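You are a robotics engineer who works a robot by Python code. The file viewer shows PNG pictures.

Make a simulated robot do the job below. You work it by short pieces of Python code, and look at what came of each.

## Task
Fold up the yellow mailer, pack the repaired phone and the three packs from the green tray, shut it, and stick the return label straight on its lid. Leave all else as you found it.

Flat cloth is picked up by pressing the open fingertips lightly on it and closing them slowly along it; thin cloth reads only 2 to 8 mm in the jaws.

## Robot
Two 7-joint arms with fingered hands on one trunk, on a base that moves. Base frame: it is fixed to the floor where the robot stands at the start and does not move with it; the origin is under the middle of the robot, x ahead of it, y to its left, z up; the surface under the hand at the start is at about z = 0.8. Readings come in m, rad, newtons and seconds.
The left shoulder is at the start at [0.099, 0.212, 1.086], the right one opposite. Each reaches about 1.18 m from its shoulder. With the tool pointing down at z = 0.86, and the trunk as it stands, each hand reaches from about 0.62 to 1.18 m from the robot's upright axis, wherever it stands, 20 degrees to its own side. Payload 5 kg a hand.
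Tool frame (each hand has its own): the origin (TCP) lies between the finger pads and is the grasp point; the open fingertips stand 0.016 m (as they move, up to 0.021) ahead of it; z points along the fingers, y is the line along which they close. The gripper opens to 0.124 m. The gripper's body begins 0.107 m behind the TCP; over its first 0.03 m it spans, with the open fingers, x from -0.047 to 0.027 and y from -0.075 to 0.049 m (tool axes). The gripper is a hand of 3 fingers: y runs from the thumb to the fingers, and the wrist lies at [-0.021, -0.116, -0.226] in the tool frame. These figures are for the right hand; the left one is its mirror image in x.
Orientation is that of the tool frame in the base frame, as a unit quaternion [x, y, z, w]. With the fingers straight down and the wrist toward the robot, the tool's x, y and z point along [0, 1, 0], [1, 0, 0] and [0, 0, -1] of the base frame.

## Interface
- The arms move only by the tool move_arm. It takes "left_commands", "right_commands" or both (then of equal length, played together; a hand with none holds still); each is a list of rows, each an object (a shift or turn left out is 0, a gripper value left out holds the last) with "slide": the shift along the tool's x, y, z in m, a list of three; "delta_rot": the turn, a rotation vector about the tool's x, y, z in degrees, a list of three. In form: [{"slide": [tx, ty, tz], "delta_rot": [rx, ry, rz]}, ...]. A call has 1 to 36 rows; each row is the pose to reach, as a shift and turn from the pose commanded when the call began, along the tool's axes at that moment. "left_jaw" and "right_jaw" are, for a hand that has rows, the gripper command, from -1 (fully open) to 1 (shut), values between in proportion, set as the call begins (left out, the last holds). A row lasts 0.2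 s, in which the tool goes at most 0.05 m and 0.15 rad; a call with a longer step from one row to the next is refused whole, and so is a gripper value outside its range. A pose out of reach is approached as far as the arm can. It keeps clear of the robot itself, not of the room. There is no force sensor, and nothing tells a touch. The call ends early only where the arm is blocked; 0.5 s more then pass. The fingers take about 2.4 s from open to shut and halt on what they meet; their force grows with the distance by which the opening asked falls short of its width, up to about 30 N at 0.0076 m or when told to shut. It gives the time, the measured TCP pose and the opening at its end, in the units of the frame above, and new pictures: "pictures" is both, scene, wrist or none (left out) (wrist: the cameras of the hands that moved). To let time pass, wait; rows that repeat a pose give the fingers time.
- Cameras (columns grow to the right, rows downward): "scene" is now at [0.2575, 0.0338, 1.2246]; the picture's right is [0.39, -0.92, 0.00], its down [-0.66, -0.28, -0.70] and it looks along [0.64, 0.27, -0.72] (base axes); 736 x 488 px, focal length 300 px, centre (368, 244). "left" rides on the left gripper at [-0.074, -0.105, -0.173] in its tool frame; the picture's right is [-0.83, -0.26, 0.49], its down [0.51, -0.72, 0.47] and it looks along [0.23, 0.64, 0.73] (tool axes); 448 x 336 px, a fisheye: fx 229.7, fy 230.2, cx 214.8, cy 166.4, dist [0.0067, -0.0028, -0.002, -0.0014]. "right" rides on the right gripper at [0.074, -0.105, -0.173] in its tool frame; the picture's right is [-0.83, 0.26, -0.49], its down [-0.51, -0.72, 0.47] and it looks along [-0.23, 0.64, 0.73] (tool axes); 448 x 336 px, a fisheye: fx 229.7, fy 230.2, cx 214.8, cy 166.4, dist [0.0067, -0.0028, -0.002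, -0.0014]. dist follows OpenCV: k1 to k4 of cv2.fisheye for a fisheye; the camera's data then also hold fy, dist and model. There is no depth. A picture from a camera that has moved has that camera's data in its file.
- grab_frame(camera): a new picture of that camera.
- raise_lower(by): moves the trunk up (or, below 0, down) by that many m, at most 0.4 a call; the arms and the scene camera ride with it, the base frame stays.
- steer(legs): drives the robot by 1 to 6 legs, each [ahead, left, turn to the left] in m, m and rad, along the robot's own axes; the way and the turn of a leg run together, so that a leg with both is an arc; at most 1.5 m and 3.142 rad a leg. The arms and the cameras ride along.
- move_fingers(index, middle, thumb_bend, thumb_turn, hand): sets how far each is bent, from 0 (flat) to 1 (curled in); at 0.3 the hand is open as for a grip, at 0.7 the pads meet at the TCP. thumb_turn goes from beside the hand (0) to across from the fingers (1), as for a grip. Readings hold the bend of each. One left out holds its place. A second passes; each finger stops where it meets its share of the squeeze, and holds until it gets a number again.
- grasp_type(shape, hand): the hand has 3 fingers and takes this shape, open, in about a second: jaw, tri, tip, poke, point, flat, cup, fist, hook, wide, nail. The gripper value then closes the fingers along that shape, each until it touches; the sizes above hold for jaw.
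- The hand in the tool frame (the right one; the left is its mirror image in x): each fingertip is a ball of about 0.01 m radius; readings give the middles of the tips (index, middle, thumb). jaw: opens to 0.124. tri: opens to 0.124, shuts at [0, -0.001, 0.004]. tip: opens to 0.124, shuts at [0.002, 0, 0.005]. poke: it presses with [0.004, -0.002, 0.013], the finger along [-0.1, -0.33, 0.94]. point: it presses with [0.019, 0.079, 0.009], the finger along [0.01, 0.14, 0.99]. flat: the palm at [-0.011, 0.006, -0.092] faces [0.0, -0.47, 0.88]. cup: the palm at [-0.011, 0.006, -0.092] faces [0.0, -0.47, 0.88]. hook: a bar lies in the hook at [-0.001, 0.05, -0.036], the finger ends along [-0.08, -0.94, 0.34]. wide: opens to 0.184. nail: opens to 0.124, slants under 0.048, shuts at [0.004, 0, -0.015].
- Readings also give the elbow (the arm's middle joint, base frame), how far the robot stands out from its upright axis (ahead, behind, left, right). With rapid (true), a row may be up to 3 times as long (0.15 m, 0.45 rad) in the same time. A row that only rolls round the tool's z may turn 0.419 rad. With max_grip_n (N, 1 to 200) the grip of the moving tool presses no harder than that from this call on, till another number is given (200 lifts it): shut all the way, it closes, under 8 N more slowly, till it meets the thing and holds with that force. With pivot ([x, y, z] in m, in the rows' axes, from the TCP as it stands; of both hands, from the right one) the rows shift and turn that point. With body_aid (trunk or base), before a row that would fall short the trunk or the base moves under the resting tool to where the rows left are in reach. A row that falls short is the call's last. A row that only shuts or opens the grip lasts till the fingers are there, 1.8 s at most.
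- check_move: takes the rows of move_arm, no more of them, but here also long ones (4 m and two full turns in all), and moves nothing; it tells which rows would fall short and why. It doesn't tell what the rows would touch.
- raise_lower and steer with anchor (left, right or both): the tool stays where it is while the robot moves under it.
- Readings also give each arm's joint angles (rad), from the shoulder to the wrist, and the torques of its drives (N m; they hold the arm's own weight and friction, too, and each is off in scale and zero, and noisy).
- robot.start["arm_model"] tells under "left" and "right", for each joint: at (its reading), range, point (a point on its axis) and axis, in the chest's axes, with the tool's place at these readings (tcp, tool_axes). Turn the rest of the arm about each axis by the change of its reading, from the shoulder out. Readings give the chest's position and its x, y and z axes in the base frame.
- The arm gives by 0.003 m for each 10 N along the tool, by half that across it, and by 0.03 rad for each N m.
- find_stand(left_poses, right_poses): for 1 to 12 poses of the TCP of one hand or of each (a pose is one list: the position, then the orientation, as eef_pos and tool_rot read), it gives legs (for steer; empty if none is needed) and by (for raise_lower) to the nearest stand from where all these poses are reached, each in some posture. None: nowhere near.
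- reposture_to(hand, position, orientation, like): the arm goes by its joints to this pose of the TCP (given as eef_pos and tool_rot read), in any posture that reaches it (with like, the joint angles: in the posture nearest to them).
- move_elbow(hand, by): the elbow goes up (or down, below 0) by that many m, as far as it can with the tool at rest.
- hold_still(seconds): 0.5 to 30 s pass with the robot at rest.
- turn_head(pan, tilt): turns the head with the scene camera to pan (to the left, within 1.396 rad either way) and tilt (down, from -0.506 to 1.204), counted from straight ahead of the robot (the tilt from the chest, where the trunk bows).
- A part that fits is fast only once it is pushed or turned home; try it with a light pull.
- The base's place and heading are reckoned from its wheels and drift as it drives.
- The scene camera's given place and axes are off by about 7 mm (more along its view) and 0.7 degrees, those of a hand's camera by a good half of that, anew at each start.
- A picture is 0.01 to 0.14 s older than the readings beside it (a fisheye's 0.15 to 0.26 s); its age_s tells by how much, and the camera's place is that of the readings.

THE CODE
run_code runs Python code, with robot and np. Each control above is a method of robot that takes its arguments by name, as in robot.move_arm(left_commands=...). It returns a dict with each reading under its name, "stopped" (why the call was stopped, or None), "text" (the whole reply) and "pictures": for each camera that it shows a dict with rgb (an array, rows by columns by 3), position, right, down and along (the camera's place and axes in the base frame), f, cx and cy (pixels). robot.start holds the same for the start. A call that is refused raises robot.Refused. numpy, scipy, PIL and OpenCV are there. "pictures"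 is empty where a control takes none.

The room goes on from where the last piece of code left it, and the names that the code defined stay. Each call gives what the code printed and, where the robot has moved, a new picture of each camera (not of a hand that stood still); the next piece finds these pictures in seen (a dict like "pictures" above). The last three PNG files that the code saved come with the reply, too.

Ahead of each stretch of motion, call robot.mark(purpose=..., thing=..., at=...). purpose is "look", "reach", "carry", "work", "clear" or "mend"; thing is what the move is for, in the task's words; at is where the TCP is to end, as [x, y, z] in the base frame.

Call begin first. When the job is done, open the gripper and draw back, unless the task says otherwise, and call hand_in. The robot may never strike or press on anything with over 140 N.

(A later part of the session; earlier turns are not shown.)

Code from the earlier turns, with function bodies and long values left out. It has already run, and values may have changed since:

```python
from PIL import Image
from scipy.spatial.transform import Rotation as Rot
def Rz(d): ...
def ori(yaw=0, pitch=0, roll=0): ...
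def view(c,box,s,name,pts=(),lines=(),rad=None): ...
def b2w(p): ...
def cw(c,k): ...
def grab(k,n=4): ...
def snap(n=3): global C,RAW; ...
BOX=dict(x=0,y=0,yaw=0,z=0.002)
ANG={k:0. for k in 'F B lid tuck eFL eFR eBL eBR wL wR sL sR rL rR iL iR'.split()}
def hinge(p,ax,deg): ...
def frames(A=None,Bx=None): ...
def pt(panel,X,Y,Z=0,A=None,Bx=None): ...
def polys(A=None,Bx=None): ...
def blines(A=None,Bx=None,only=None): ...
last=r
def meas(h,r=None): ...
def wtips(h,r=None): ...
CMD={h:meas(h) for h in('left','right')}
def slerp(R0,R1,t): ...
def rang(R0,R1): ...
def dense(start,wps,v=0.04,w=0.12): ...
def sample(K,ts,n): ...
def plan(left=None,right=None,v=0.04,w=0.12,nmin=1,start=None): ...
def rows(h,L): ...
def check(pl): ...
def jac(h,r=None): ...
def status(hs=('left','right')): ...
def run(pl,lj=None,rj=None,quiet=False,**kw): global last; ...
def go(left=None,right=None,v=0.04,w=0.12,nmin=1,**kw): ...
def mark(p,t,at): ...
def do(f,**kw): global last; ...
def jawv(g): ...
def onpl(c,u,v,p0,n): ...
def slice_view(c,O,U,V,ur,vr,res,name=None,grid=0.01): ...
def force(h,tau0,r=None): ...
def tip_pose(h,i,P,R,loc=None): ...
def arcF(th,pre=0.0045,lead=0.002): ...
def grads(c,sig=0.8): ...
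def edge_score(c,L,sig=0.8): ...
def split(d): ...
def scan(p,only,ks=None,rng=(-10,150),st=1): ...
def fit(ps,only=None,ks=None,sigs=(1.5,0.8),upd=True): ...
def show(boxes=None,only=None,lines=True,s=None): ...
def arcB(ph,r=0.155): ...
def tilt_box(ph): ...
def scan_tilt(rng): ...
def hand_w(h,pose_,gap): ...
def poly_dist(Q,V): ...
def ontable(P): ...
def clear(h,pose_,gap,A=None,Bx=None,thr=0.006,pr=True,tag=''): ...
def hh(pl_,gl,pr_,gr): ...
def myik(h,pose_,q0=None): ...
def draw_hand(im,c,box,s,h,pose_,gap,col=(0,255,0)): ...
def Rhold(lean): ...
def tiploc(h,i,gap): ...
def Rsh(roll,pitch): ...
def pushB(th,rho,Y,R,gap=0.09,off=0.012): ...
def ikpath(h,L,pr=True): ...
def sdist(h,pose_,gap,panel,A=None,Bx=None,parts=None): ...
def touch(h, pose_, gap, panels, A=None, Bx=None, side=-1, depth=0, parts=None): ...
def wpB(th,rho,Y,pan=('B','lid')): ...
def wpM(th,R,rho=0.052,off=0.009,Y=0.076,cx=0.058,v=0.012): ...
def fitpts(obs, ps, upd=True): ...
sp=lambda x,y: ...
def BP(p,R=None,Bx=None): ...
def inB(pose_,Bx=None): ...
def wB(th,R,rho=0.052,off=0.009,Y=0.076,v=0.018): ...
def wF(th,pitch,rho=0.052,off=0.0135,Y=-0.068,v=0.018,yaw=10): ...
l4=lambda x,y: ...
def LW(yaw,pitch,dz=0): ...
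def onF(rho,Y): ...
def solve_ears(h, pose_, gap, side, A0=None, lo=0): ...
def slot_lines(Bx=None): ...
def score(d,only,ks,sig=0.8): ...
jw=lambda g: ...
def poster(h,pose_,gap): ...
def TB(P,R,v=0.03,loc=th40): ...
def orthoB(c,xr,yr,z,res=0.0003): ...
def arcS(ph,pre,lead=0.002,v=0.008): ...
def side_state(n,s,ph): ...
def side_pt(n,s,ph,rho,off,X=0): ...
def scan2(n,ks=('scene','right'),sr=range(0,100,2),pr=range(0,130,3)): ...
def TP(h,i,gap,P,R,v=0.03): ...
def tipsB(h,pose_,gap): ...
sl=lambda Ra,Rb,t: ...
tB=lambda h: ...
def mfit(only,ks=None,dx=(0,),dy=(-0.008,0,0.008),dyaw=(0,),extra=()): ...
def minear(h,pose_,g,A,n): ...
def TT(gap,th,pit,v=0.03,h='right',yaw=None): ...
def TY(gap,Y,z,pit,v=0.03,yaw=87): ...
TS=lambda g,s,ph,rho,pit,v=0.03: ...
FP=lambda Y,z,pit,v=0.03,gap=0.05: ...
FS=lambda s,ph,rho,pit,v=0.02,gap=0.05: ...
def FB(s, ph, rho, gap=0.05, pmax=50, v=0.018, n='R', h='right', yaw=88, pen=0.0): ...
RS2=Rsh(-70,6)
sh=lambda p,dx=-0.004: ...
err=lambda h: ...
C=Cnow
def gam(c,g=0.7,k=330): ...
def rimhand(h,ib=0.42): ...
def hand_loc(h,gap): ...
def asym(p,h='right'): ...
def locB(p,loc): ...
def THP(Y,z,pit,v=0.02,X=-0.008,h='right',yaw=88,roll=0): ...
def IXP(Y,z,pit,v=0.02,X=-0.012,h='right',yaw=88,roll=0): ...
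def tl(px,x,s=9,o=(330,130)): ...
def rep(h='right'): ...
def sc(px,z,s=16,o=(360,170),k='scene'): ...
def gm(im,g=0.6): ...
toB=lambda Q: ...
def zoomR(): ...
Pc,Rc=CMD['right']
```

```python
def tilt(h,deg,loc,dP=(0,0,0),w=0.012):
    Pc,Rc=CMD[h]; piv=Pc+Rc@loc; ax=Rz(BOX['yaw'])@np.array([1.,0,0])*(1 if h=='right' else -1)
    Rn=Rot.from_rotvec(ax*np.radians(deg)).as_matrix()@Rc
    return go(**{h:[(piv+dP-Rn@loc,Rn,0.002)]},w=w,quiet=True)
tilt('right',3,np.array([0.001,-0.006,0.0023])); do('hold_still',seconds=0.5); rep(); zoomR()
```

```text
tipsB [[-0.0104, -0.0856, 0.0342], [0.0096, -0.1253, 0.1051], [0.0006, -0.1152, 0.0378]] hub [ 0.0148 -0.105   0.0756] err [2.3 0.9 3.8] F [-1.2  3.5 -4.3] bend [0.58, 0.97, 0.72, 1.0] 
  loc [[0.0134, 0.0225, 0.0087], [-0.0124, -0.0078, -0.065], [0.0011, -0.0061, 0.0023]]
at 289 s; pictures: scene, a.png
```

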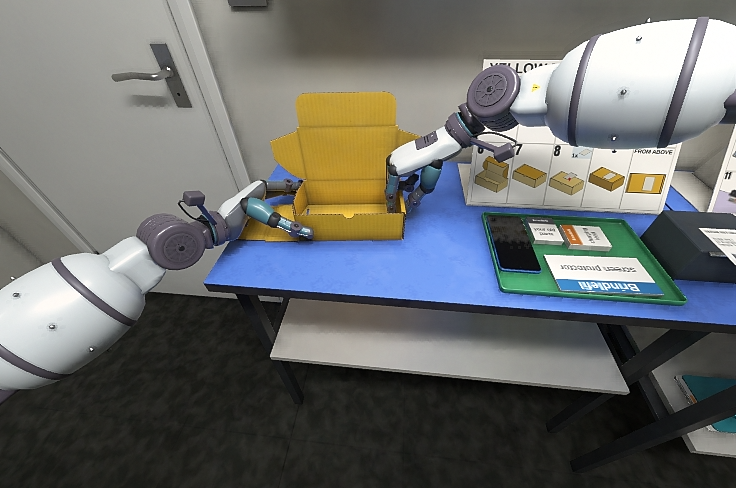

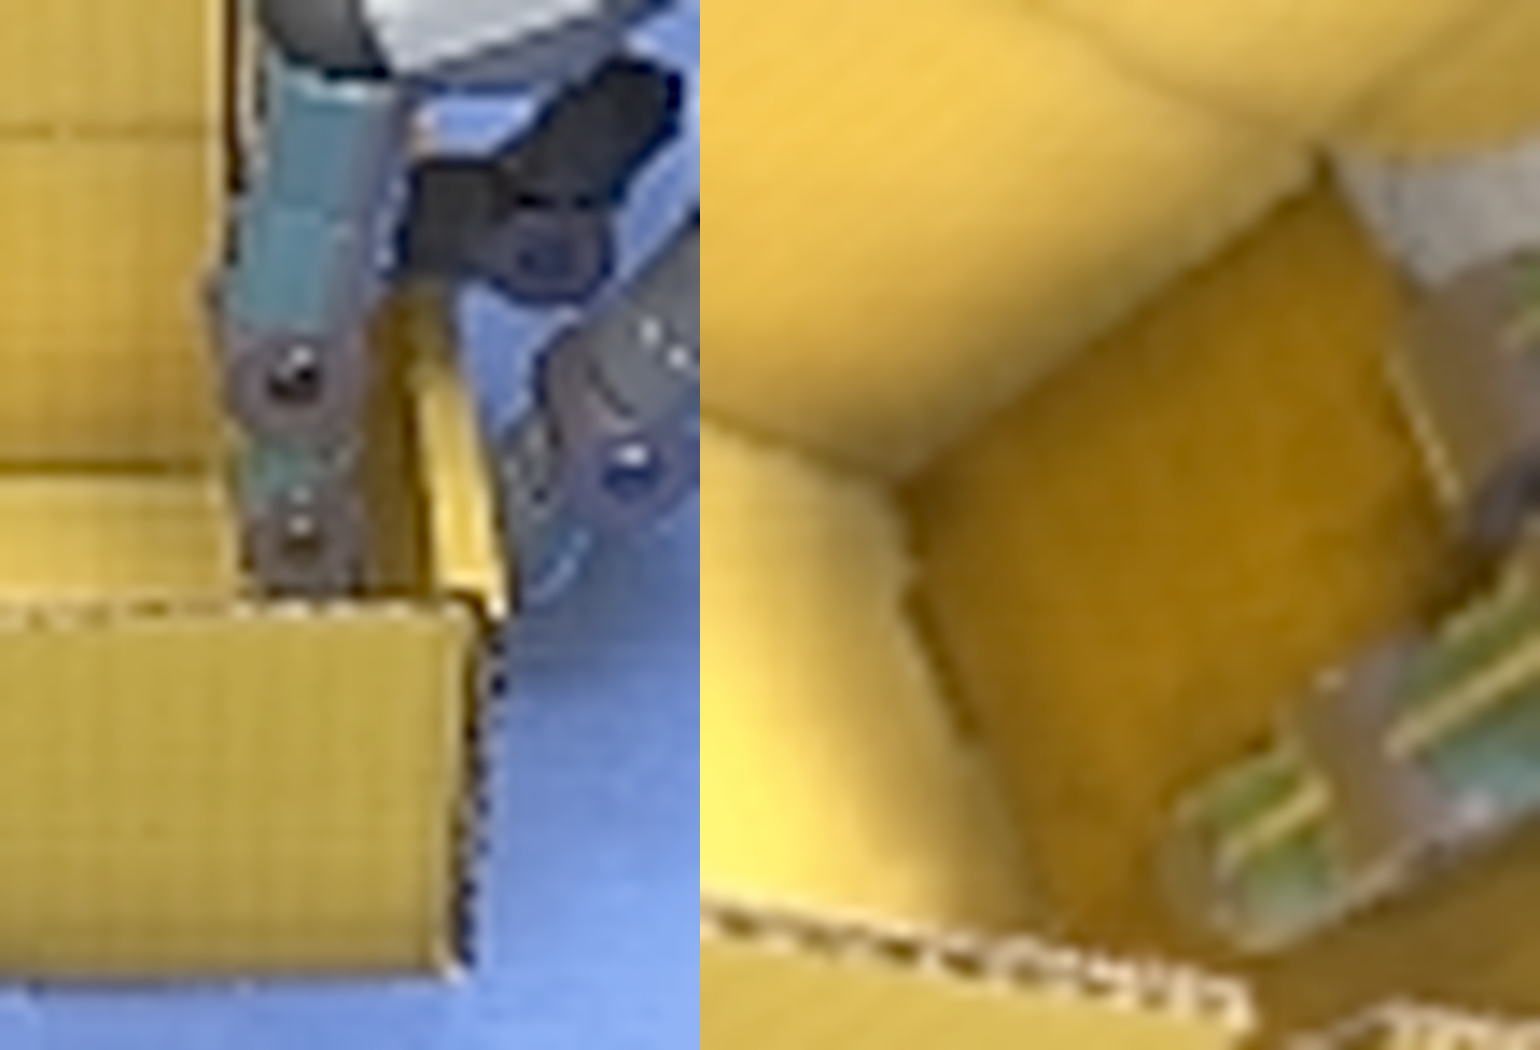

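```python
c=C['scene']; print(c['position'])
def rel(pxs,corner,left,z=0.006,s=14,o=(370,170)):
    A=sc(corner,0,s,o); B=sc(left,0,s,o); ey=(B-A)/np.linalg.norm(B-A); ex=np.array([ey[1],-ey[0],0])
    return [((sc(p,z,s,o)-A)@ex-0.063,(sc(p,z,s,o)-A)@ey-0.110) for p in pxs]
print('press2',np.round(rel([(298,480),(325,615)],(460,962),(0,985)),4), 'rim inner/outer',np.round(rel([(425,585),(492,590),(378,335)],(460,962),(0,985),0.072),4))
print('press2 F/B refs',np.round(rel([(298,480)],(460,962),(0,985),0.003),4))
print('press1',np.round(rel([(232,560),(250,605)],(445,958),(0,982)),4))
```

```text
[-0.4812 -0.0144  0.4342]
press2 [[ 0.0478 -0.0979]
 [ 0.0122 -0.0983]] rim inner/outer [[-0.0629 -0.1004]
 [-0.0647 -0.1093]
 [-0.0045 -0.1012]]
press2 F/B refs [[ 0.0518 -0.0985]]
press1 [[ 0.0265 -0.0875]
 [ 0.0147 -0.0891]]
at 289 s; pictures: none, as the robot has not moved
```

```python
BOX.update(x=0.0285,y=-0.0135,yaw=-4)
TH=np.array([0.001,-0.034,0.004])
p=THP(-0.1215,0.064,5,0.012,X=0.0,roll=-2); print(poster('right',p,0.06))
mark('mend','yellow mailer: right inner wall tabs',p[0])
do('move_fingers',thumb_bend=0.55,index=0.52,hand='right')
q=THP(-0.132,0.052,5,0.012,X=0.0,roll=-2)
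go(right=[q,p],w=0.08,quiet=True,max_grip_n=200); rep()
do('move_fingers',middle=0.52,hand='right'); do('hold_still',seconds=1.0); rep(); zoomR()
```

```text
('wrist', 0.128)
tipsB [[-0.0046, -0.0506, 0.0684], [0.012, -0.1024, 0.1356], [0.0031, -0.1221, 0.065]] hub [ 0.0165 -0.0823  0.1055] err [0.6 0.1 0.3] F [ 0.5 -0.5  1.7] bend [0.52, 0.97, 0.55, 1.0] 
  loc [[0.0088, 0.0366, 0.0058], [-0.0124, -0.0086, -0.0649], [-0.0015, -0.0346, 0.0034]]
tipsB [[-0.0044, -0.0497, 0.0689], [0.0178, -0.0654, 0.0831], [0.0031, -0.1223, 0.0647]] hub [ 0.0166 -0.0825  0.1052] err [ 0.7 -0.1  0. ] F [ 0.4 -0.   1.2] bend [0.52, 0.7, 0.56, 1.0] 
  loc [[0.0086, 0.0378, 0.0051], [-0.0147, 0.0241, -0.0095], [-0.0015, -0.0346, 0.0034]]
at 294 s; pictures: scene, right, a.png
```

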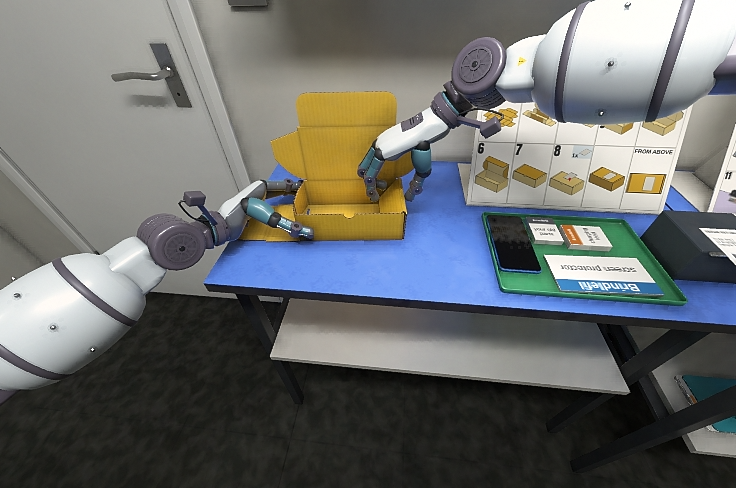

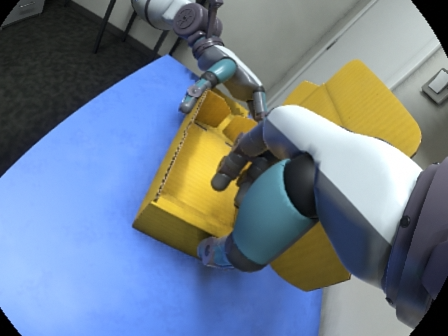

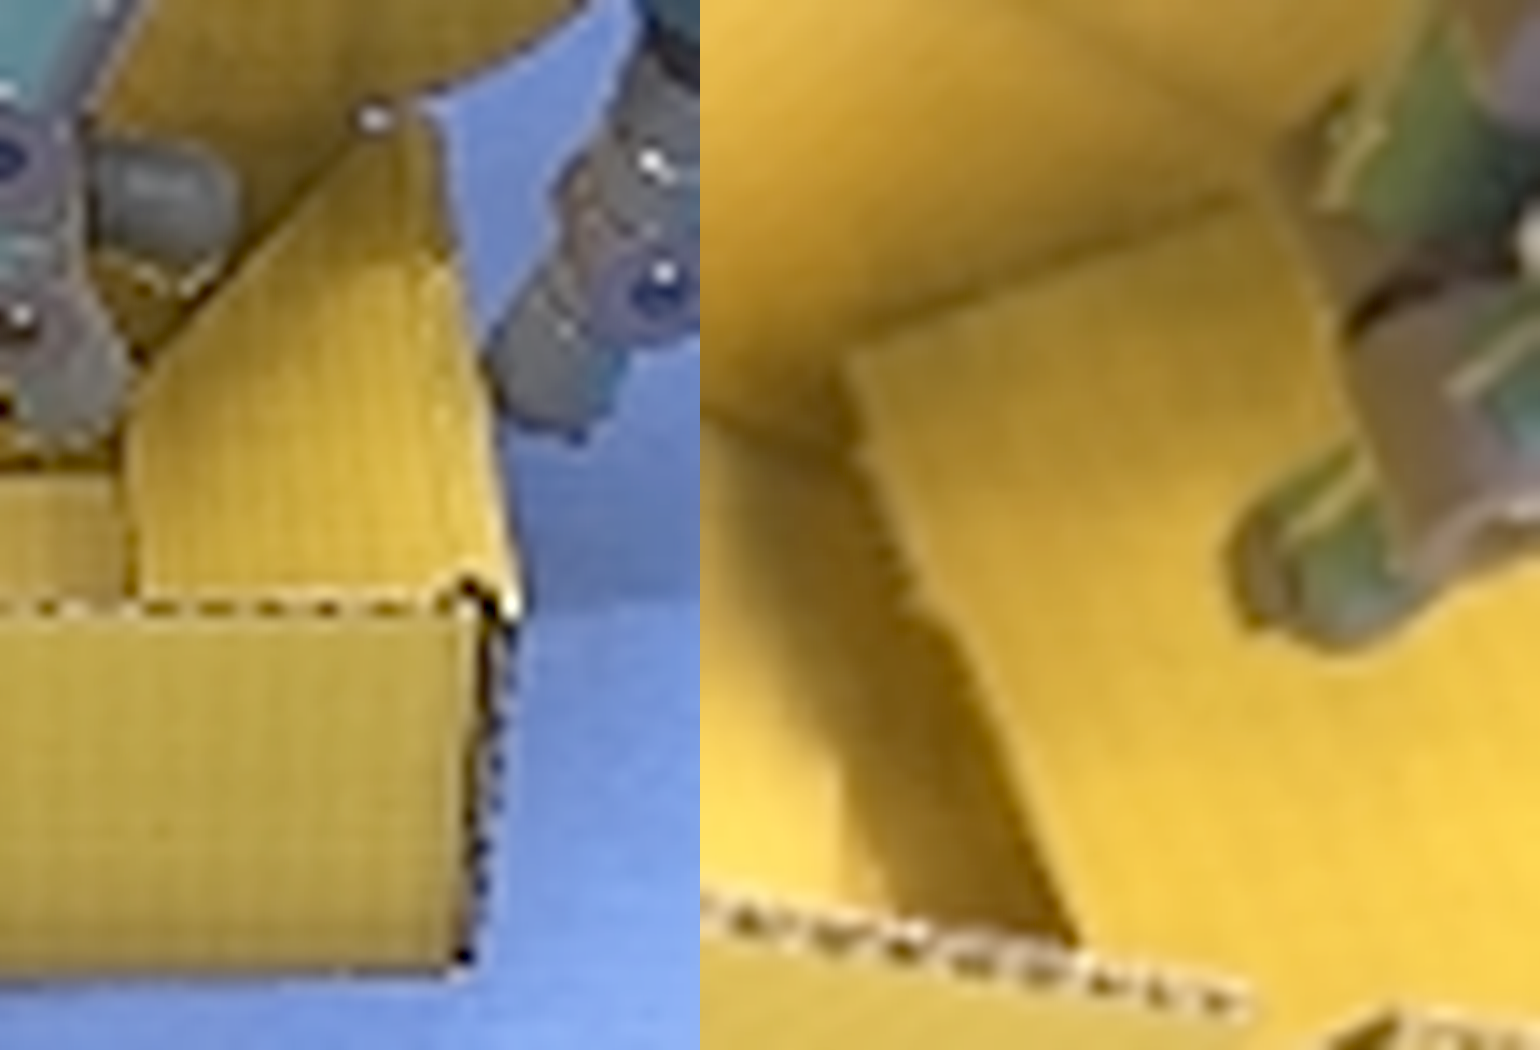

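```python
HUB=np.zeros(3)
def TC(Y,z,pit,v=0.012,X=-0.002,h='right',roll=0):
    sx=-1 if h=='left' else 1
    return (*BP([X,Y,z],ori(90*sx,pit,roll*sx)),v)
wp=[TC(-0.0995,0.066,0,0.006),TC(-0.1005,0.0235,-3,0.010)]
for p in wp: clear('right',p,0.022,dict(sR=90,rR=70,iR=97),thr=0.004); print(poster('right',p,0.022))
go(right=wp,rj=jawv(0.022),w=0.06,quiet=True); tau0=last['right_joint torques']; rep(); print(last['right_finger_gap']); zoomR()
```

```text
right ['th3-sR(out) -1', 'th3-rR(in) 3']
('wrist', 0.126)
 right ['th3-eFR(out) 3', 'th3-sR(out) -0', 'md3-iR(out) -3']
('wrist', 0.113)
tipsB [[-0.008, -0.0757, 0.0161], [0.0156, -0.0756, 0.0164], [-0.0004, -0.1273, 0.0207]] hub [-0.0008 -0.1007  0.0225] err [ 1.2 -0.3 -1. ] F [0. 0. 0.] bend [0.59, 0.6, 0.59, 1.0] 
  loc [[0.0072, 0.0253, 0.0051], [-0.0164, 0.0254, 0.0048], [-0.0005, -0.0265, 0.0032]]
0.0332
at 296 s; pictures: scene, right, a.png
```

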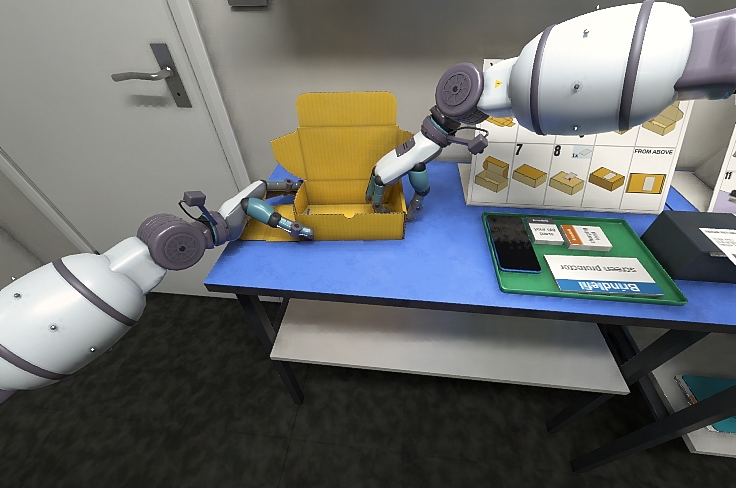

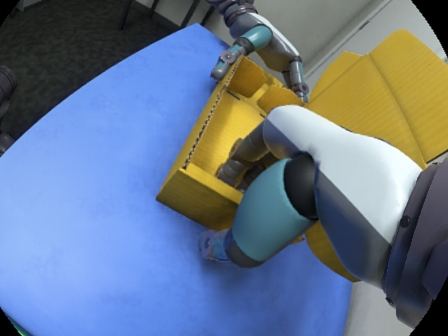

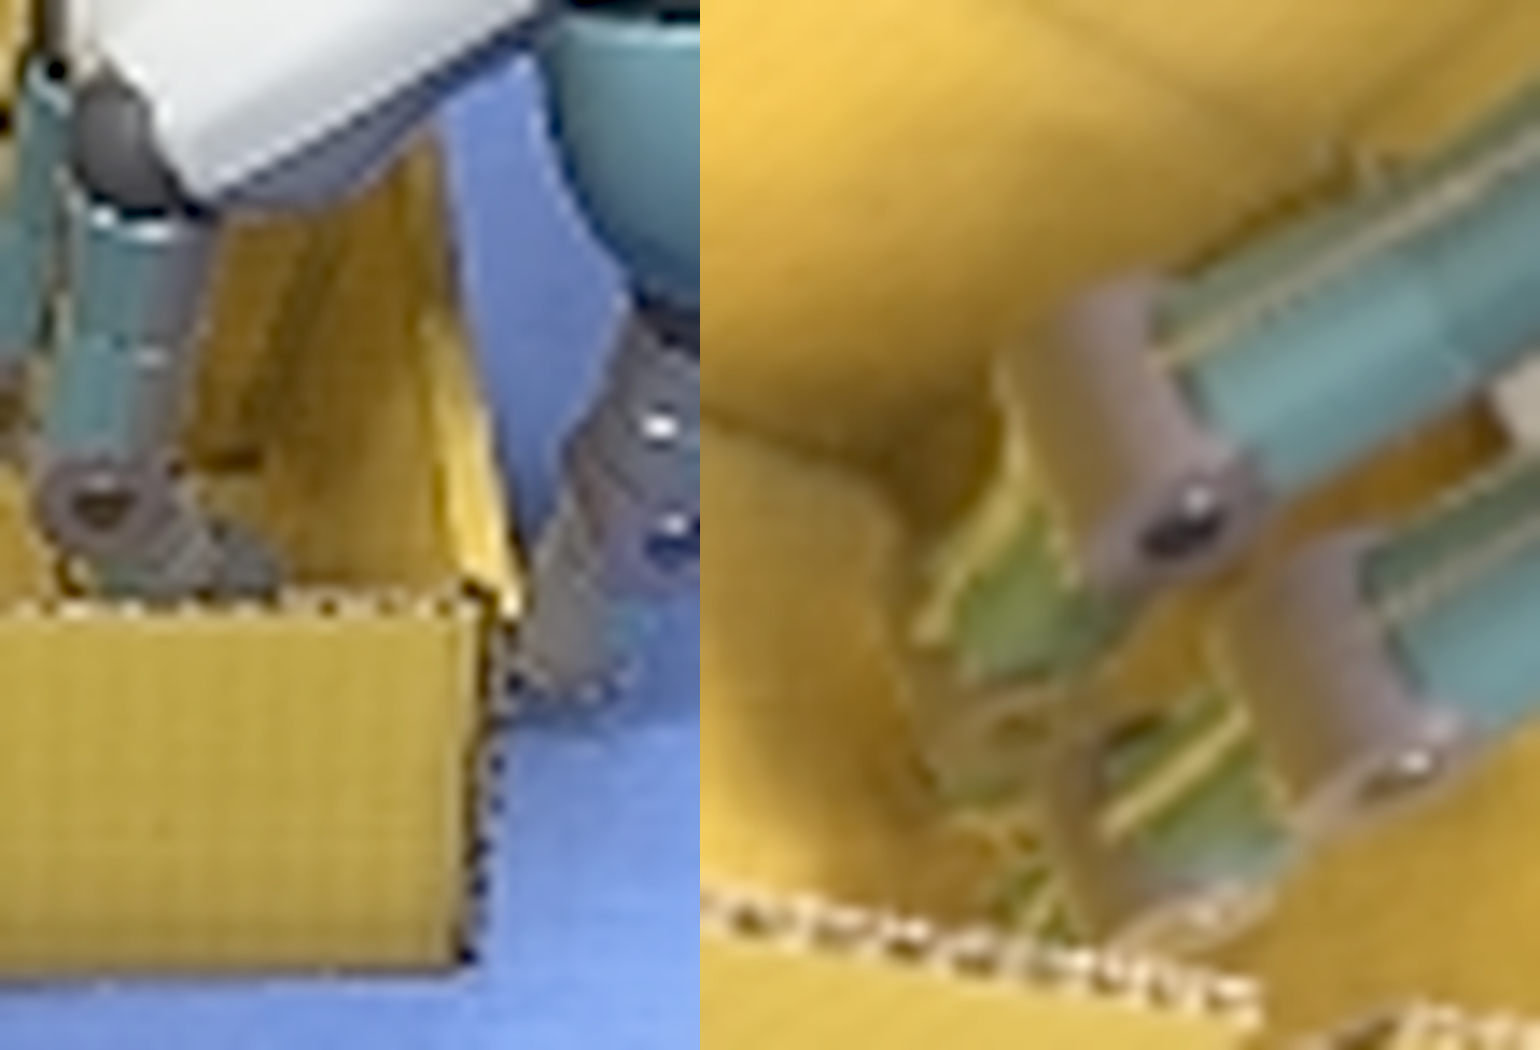

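```python
go(right=[TC(-0.104,0.025,-1,0.001)],rj=1,w=0.01,nmin=6,quiet=True); do('hold_still',seconds=1.0); rep(); print(last['right_finger_gap']); zoomR()
```

```text
tipsB [[-0.0102, -0.0891, 0.0215], [0.0137, -0.0888, 0.0226], [-0.0016, -0.113, 0.0242]] hub [-0.0009 -0.1061  0.0249] err [ 0.9 -2.2 -0.1] F [-0.6  6.6  2.6] bend [0.68, 0.67, 0.68, 1.0] 
  loc [[0.0093, 0.017, 0.0031], [-0.0146, 0.0174, 0.002], [0.0007, -0.0069, 0.0008]]
0.0167
at 298 s; pictures: scene, right, a.png
```

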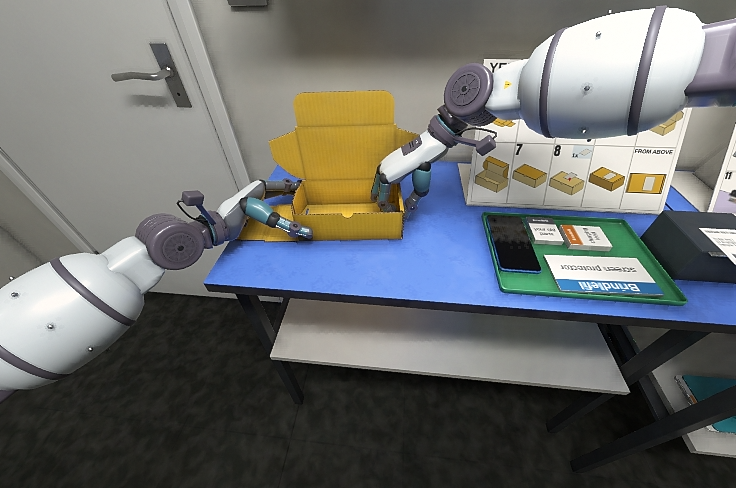

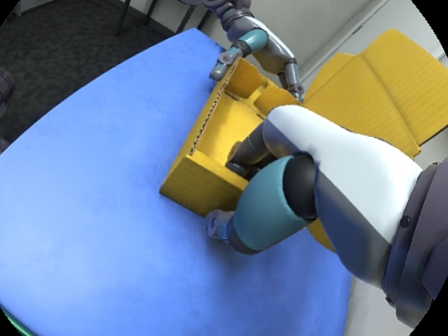

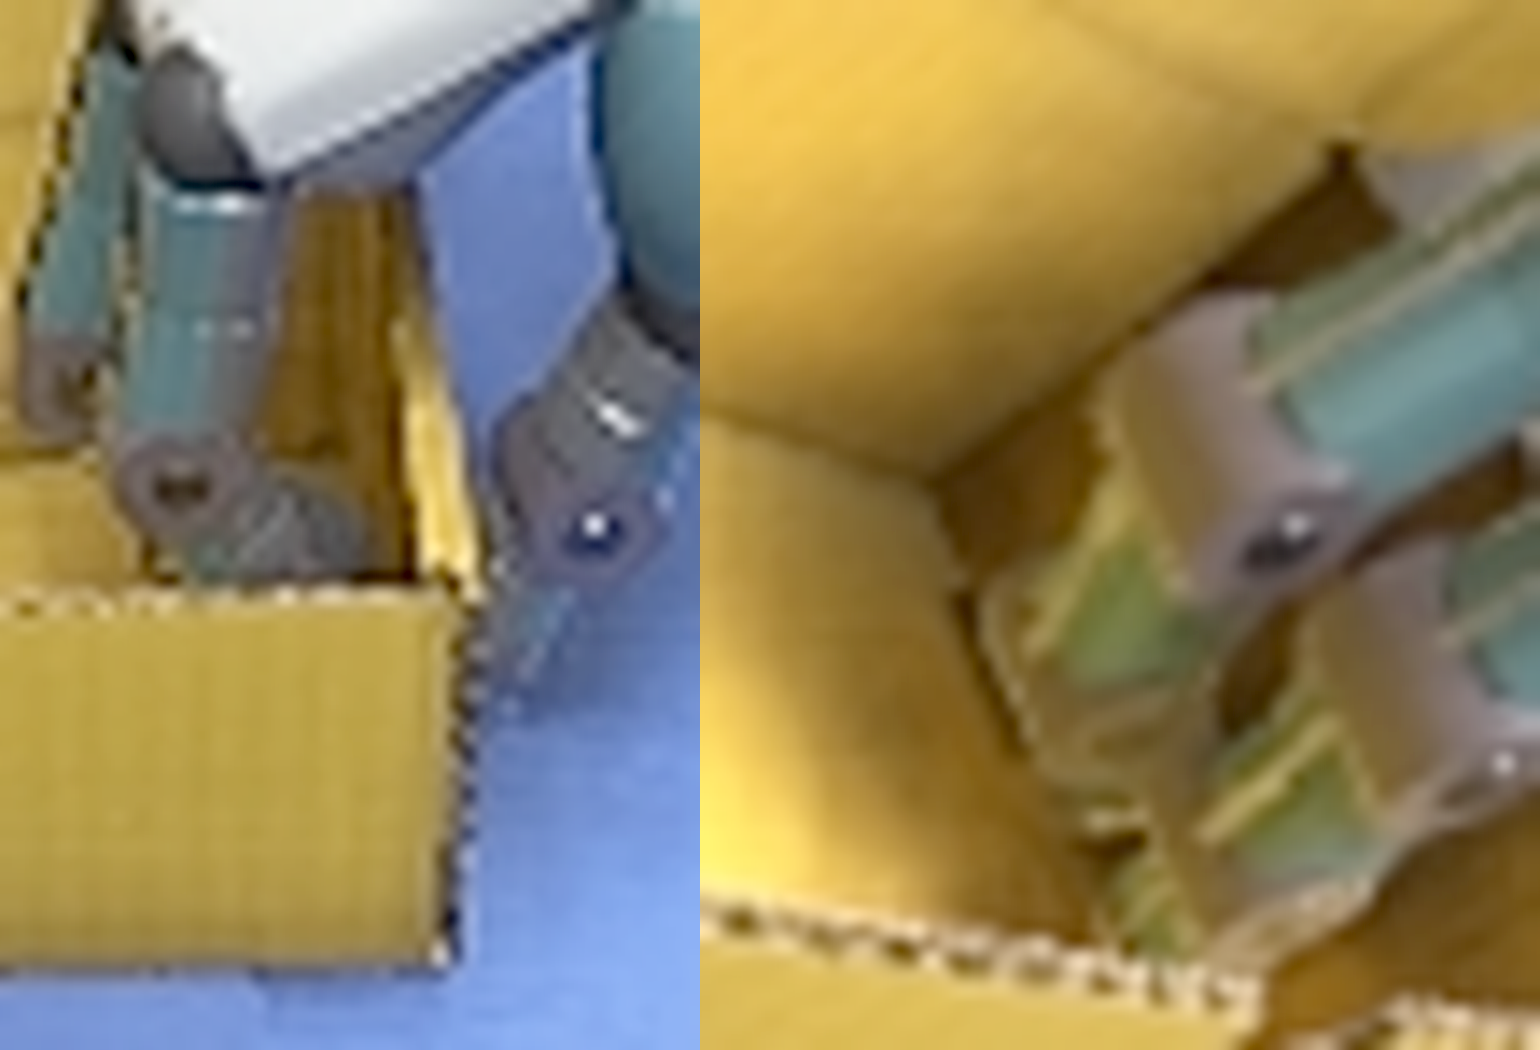

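```python
snap(8)
a=view(C['scene'],(385,175,410,245),18,None); b=view(C['left'],(275,195,320,260),18,None); 
H=max(a.shape[0],b.shape[0]); pad=lambda im:np.pad(im,((0,H-im.shape[0]),(0,0),(0,0)))
Image.fromarray(gm(np.hstack([pad(a),pad(b)]),0.55)).save('a.png')
print('foot',np.round(rel([(335,445)],(460,958),(0,970)),4), 'rim inner/outer',np.round(rel([(418,560),(476,570),(395,330)],(460,958),(0,970),0.072),4))
view(C['right'],(150,130,250,230),12,'b.png')
```

```text
foot [[ 0.0557 -0.1009]] rim inner/outer [[-0.0587 -0.0999]
 [-0.0611 -0.1076]
 [-0.0047 -0.1017]]
at 298 s; pictures: a.png, b.png
```

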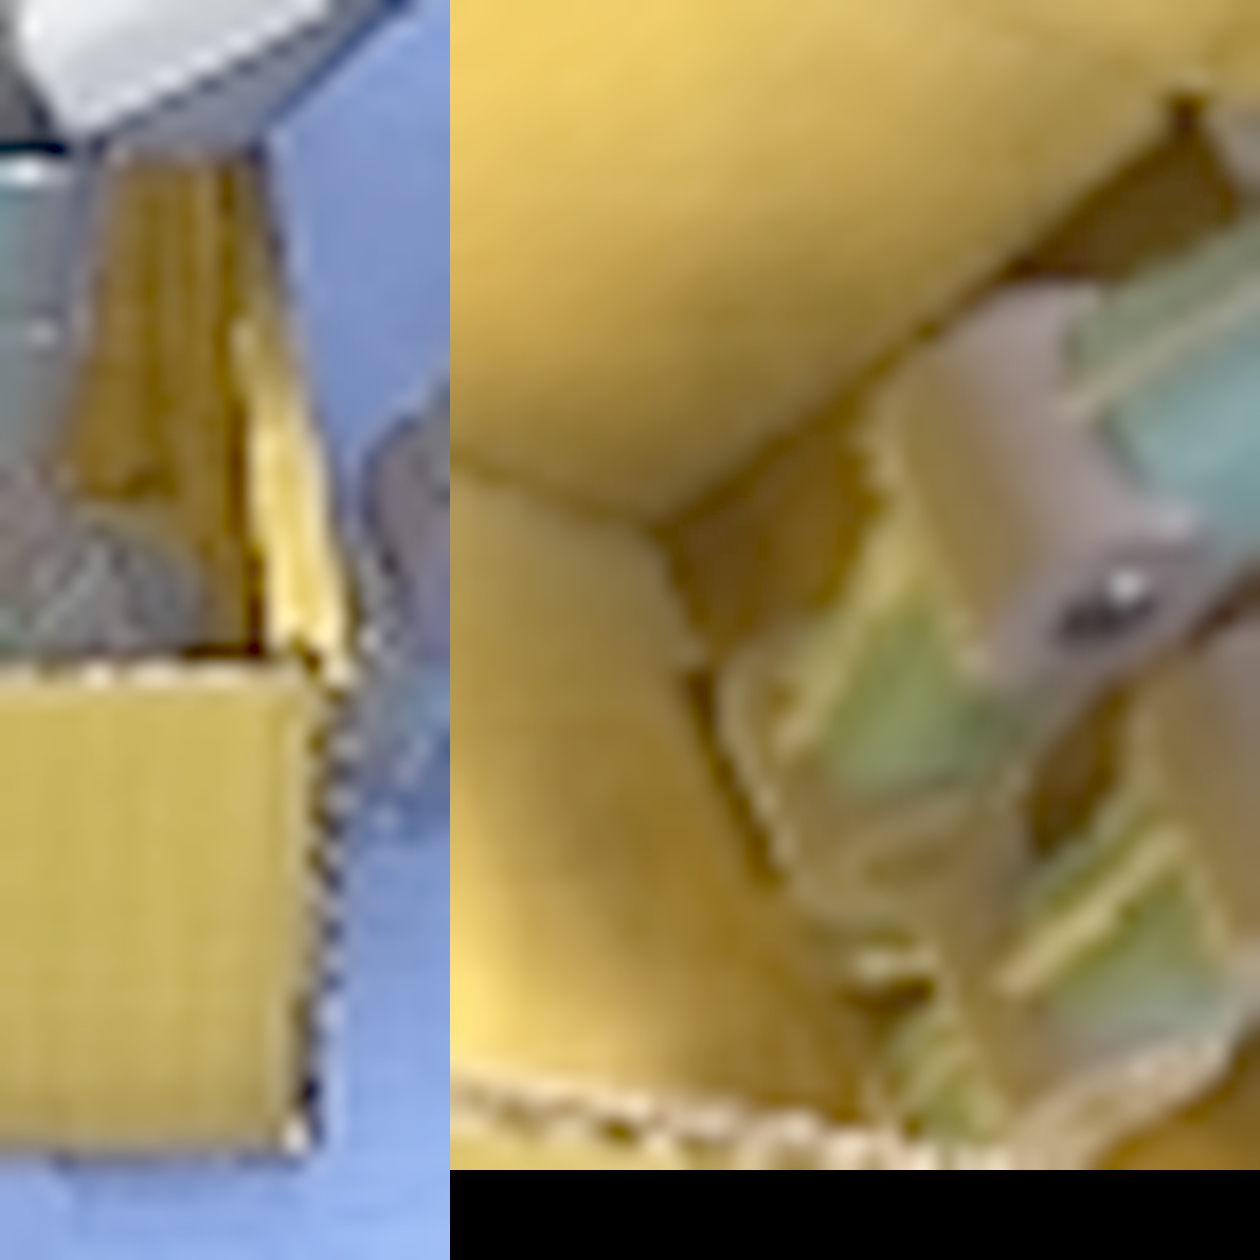

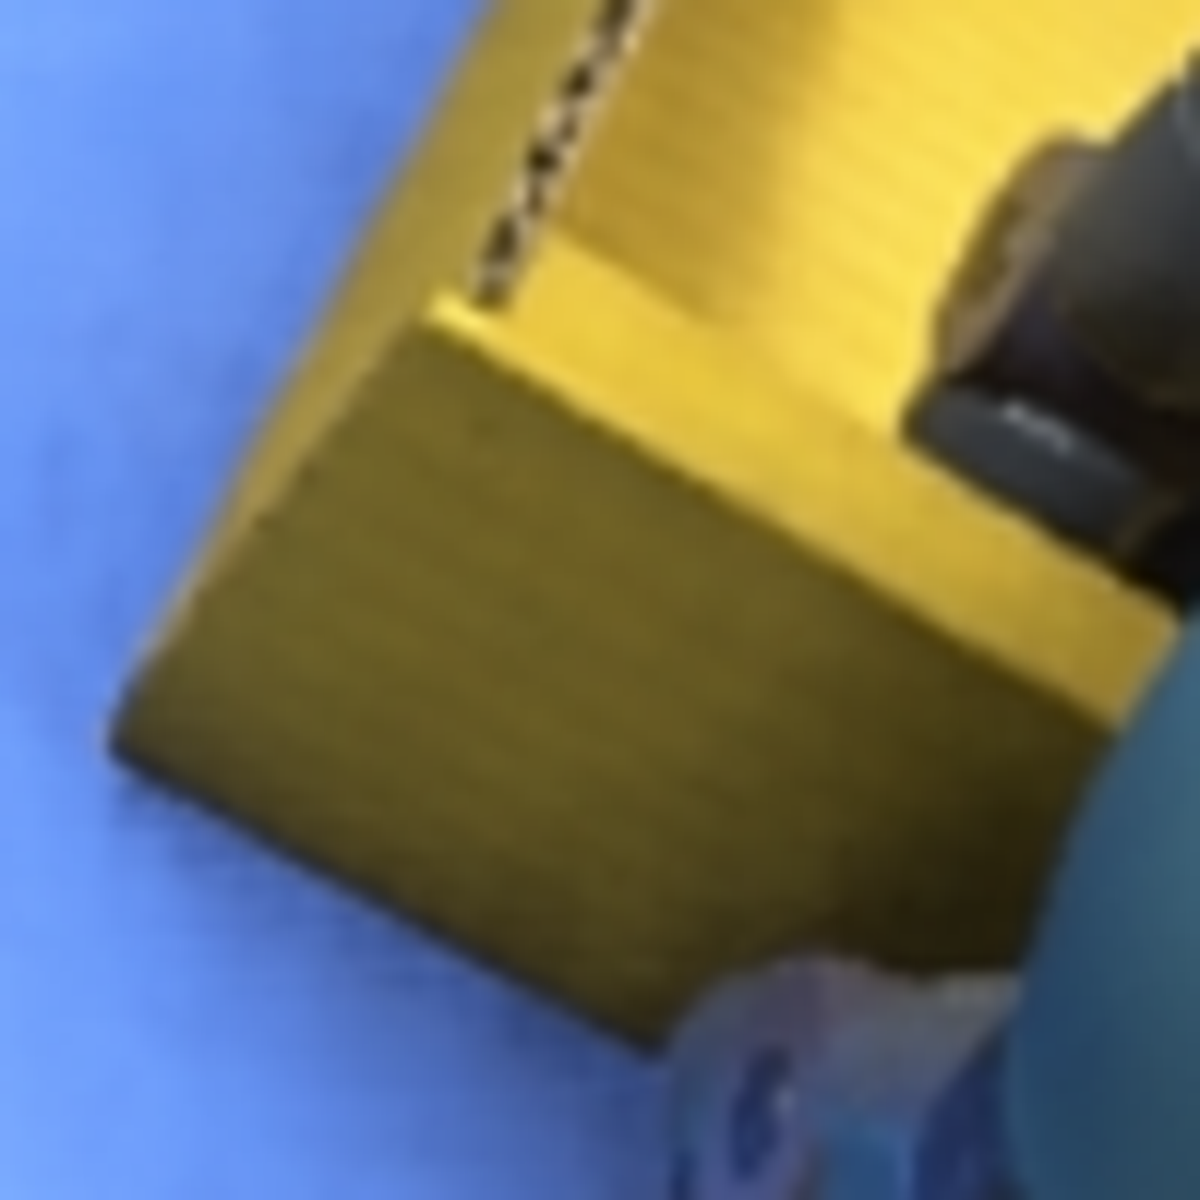

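```python
print(mfit(['base','B','lid','wL','tuck','sL','iL'],dy=(0,0.003,0.006)))
ANG.update(F=92,B=90,sR=90,rR=70,iR=110)
print(tB('right'), wtips('right'))
PK=np.array([-0.004,-0.002,0.004])
def LP(X,Y,z,v=0.04,yaw=-20,pit=40):
    R=ori(yaw,pit); return (*BP(np.array([X,Y,z])-R@PK,R),v)
wp=[(*BP([0.0,0.135,0.042],RS2),0.02),(*BP([-0.04,0.14,0.06],RS2),0.03),(*BP([-0.075,0.11,0.125],Rsh(-45,25)),0.04),LP(-0.095,-0.075,0.125,0.045)]
pl=plan(left=wp,w=0.14); print(len(pl['left']))
for p in pl['left']: 
    o=clear('left',p,0.148,thr=0.008,pr=False); print(inB(p)[0].round(3),o,hh(p,0.148,meas('right'),0.005))
check(plan(left=wp+[LP(-0.043,-0.103,0.07)],w=0.14))
```

```text
[(750.1, {'x': 0.0303, 'y': -0.0118, 'yaw': -4.023}), (749.8, {'x': 0.0297, 'y': -0.0115, 'yaw': -3.7038}), (739.7, {'x': 0.03, 'y': -0.0078, 'yaw': -4.1775})]
[[-0.0118 -0.0909  0.0215]
 [ 0.0121 -0.0906  0.0226]
 [-0.0033 -0.1148  0.0242]] [[ 0.0121 -0.1017  0.0215]
 [ 0.036  -0.103   0.0226]
 [ 0.019  -0.1261  0.0242]]
14
[0.001 0.113 0.039] [] ('th3', 'ix2', 0.166)
[0.    0.132 0.042] [] ('th3', 'ix2', 0.186)
[-0.022  0.138  0.052] [] ('ix3', 'md1', 0.19)
[-0.043  0.138  0.065] [] ('ix3', 'palm', 0.186)
[-0.051  0.13   0.081] [] ('ix3', 'palm', 0.18)
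[-0.06   0.123  0.097] [] ('ix3', 'palm', 0.176)
[-0.069  0.115  0.114] [] ('ix3', 'palm', 0.175)
[-0.076  0.102  0.125] [] ('ix3', 'palm', 0.166)
[-0.079  0.073  0.126] [] ('ix3', 'palm', 0.135)
[-0.082  0.044  0.127] [] ('ix3', 'palm', 0.107)
[-0.085  0.015  0.127] [] ('ix3', 'palm', 0.083)
[-0.088 -0.013  0.128] [] ('ix3', 'palm', 0.061)
[-0.091 -0.042  0.129] [] ('ix3', 'palm', 0.039)
[-0.095 -0.071  0.129] [] ('ix3', 'palm', 0.02)
every row is in reach
left fingertips at the last pose, as now bent (base frame): [[0.732, 0.415, 0.918], [0.73, 0.439, 0.915], [0.618, 0.424, 0.826]]
at 298 s; pictures: scene
```

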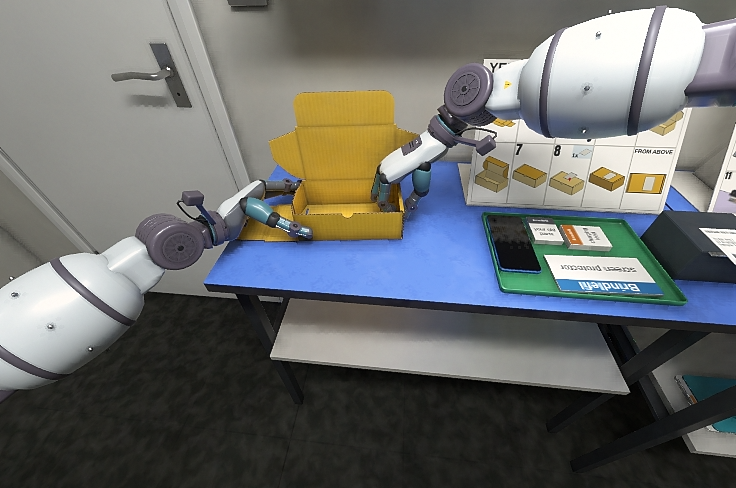

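```python
wp[-1]=LP(-0.12,-0.05,0.125,0.045)
mark('reach','yellow mailer: rim of the right wall',LP(-0.043,-0.103,0.085)[0])
go(left=[CMD['left']],lj=jw(0.148),nmin=1,quiet=True,max_grip_n=200)
run(plan(left=wp,w=0.14),quiet=True)
do('grasp_type',shape='poke',hand='left'); status()
P,R=meas('left'); print(((wtips('left')-P)@R).round(4)); print(tB('right'))
snap(3); show(lines=False,boxes={'scene':(280,130,460,300)})
```

```text
left tcp [-0.0901 -0.0504  0.129 ] err mm [ 2.1 -1.2 -0.3] rot err deg [0.1 0.  0. ] gap 0.0 bend [0.65, 0.92, 1.0, 0.93]
   tips [[-0.0812, -0.0581, 0.1306], [-0.1192, -0.0235, 0.1675], [-0.1223, -0.053, 0.1615]] q [ 1.54  0.65 -1.06  2.43  0.1  -1.3   1.04] tau [23.37, 4.43, 15.8, 8.58, -1.64, 0.79, 0.46] elbow [-0.33  0.47  0.06]
right tcp [ 0.0192 -0.117   0.0243] err mm [-0.1  0.1 -0.7] rot err deg [ 0.3 -0.1 -0. ] gap 0.0139 bend [0.67, 0.67, 0.72, 1.0]
   tips [[0.0111, -0.0992, 0.0198], [0.0356, -0.1015, 0.0223], [0.0186, -0.1245, 0.022]] q [ 2.5   0.74 -2.07  1.63 -0.83  0.82  2.18] tau [42.99, -2.77, 17.64, -3.27, 0.89, -0.54, 0.0] elbow [-0.28 -0.52  0.38]
[[-0.0034  0.0097  0.006 ]
 [ 0.0128 -0.0041 -0.0536]
 [-0.0154 -0.0009 -0.0431]]
[[-0.013  -0.0886  0.0198]
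 [ 0.0116 -0.0891  0.0223]
 [-0.0038 -0.1132  0.022 ]]
at 305 s; pictures: scene, right, left, a.png, b.png, c.png
```

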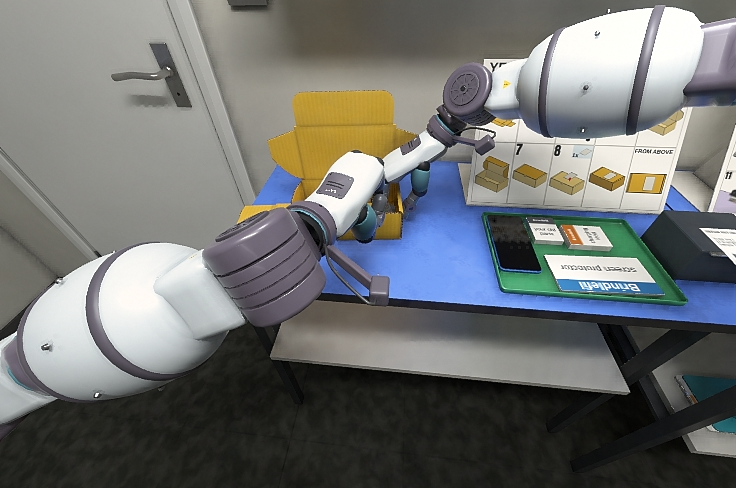

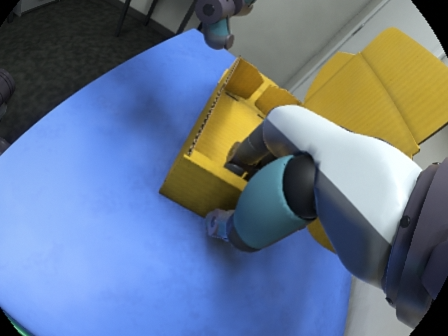

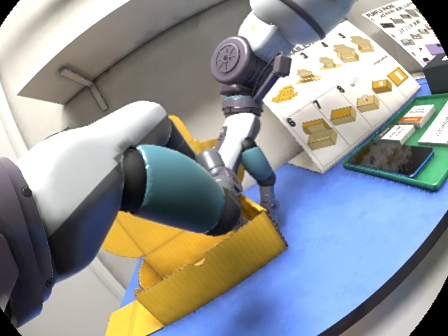

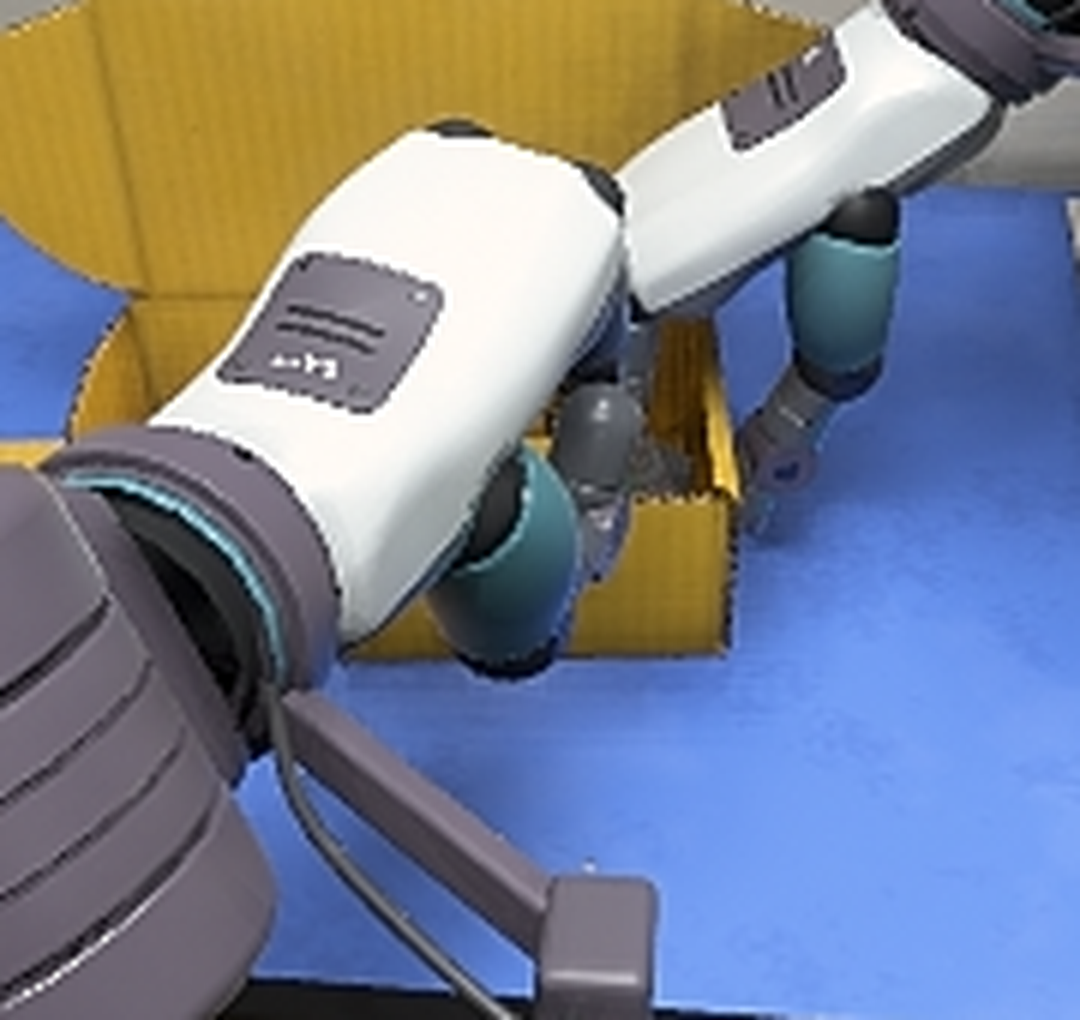

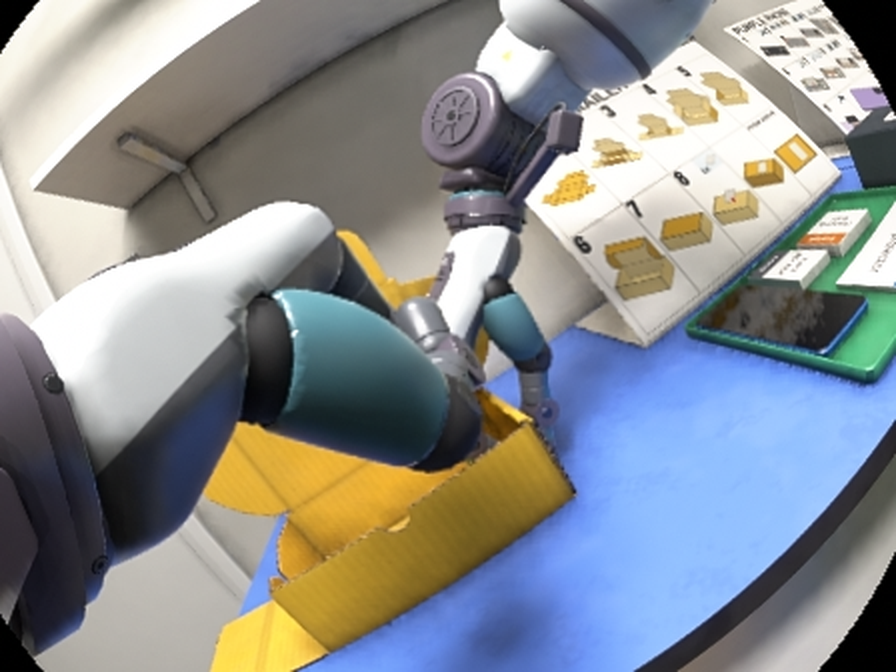

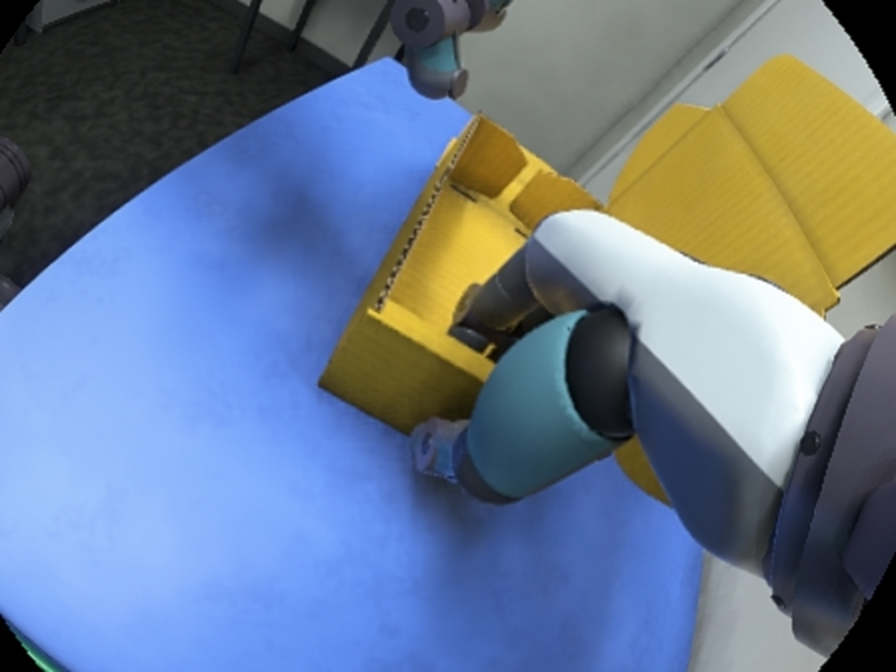

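```python
print('rim',sc((713,490),0.072,6,(280,130)),sc((738,495),0.070,6,(280,130)))
print(mfit(['base','B','lid','wL','tuck','wR','sR'],dy=(0,0.003,0.006)))
BOX.update(x=0.030,y=-0.0088,yaw=-4.0)
PK=np.array([-0.0034,0.008,0.0055])
p=LP(-0.048,-0.103,0.094,0.025,-10,42)
go(left=[p],w=0.1,quiet=True); do('hold_still',seconds=0.5)
P,R=meas('left'); print(((wtips('left')-P)@R).round(4), tB('left'),err('left'))
snap(4); T=wtips('left')
L=blines(only=['rR'])
view(C['scene'],(365,170,425,245),14,'a.png',pts=[T[0]],rad=0.01,lines=L); view(C['right'],(150,90,260,200),10,'b.png',pts=[T[0]],rad=0.01,lines=L); view(C['left'],(170,120,310,260),8,'c.png',pts=[T[0]],rad=0.01,lines=L)
```

```text
rim [-0.0352 -0.1035  0.072 ] [-0.036  -0.1115  0.07  ]
[(637.2, {'x': 0.0301, 'y': -0.0085, 'yaw': -4.2531}), (636.2, {'x': 0.0301, 'y': -0.0085, 'yaw': -4.1927}), (636.1, {'x': 0.0301, 'y': -0.0084, 'yaw': -4.2667})]
[[-0.0047  0.0017  0.0039]
 [ 0.013  -0.0042 -0.0571]
 [-0.008  -0.0037 -0.049 ]] [[-0.0543 -0.1044  0.0915]
 [-0.0956 -0.079   0.1331]
 [-0.0936 -0.1007  0.1274]] [-0.0005 -0.0011  0.0006]
at 307 s; pictures: scene, left, a.png, b.png, c.png
```

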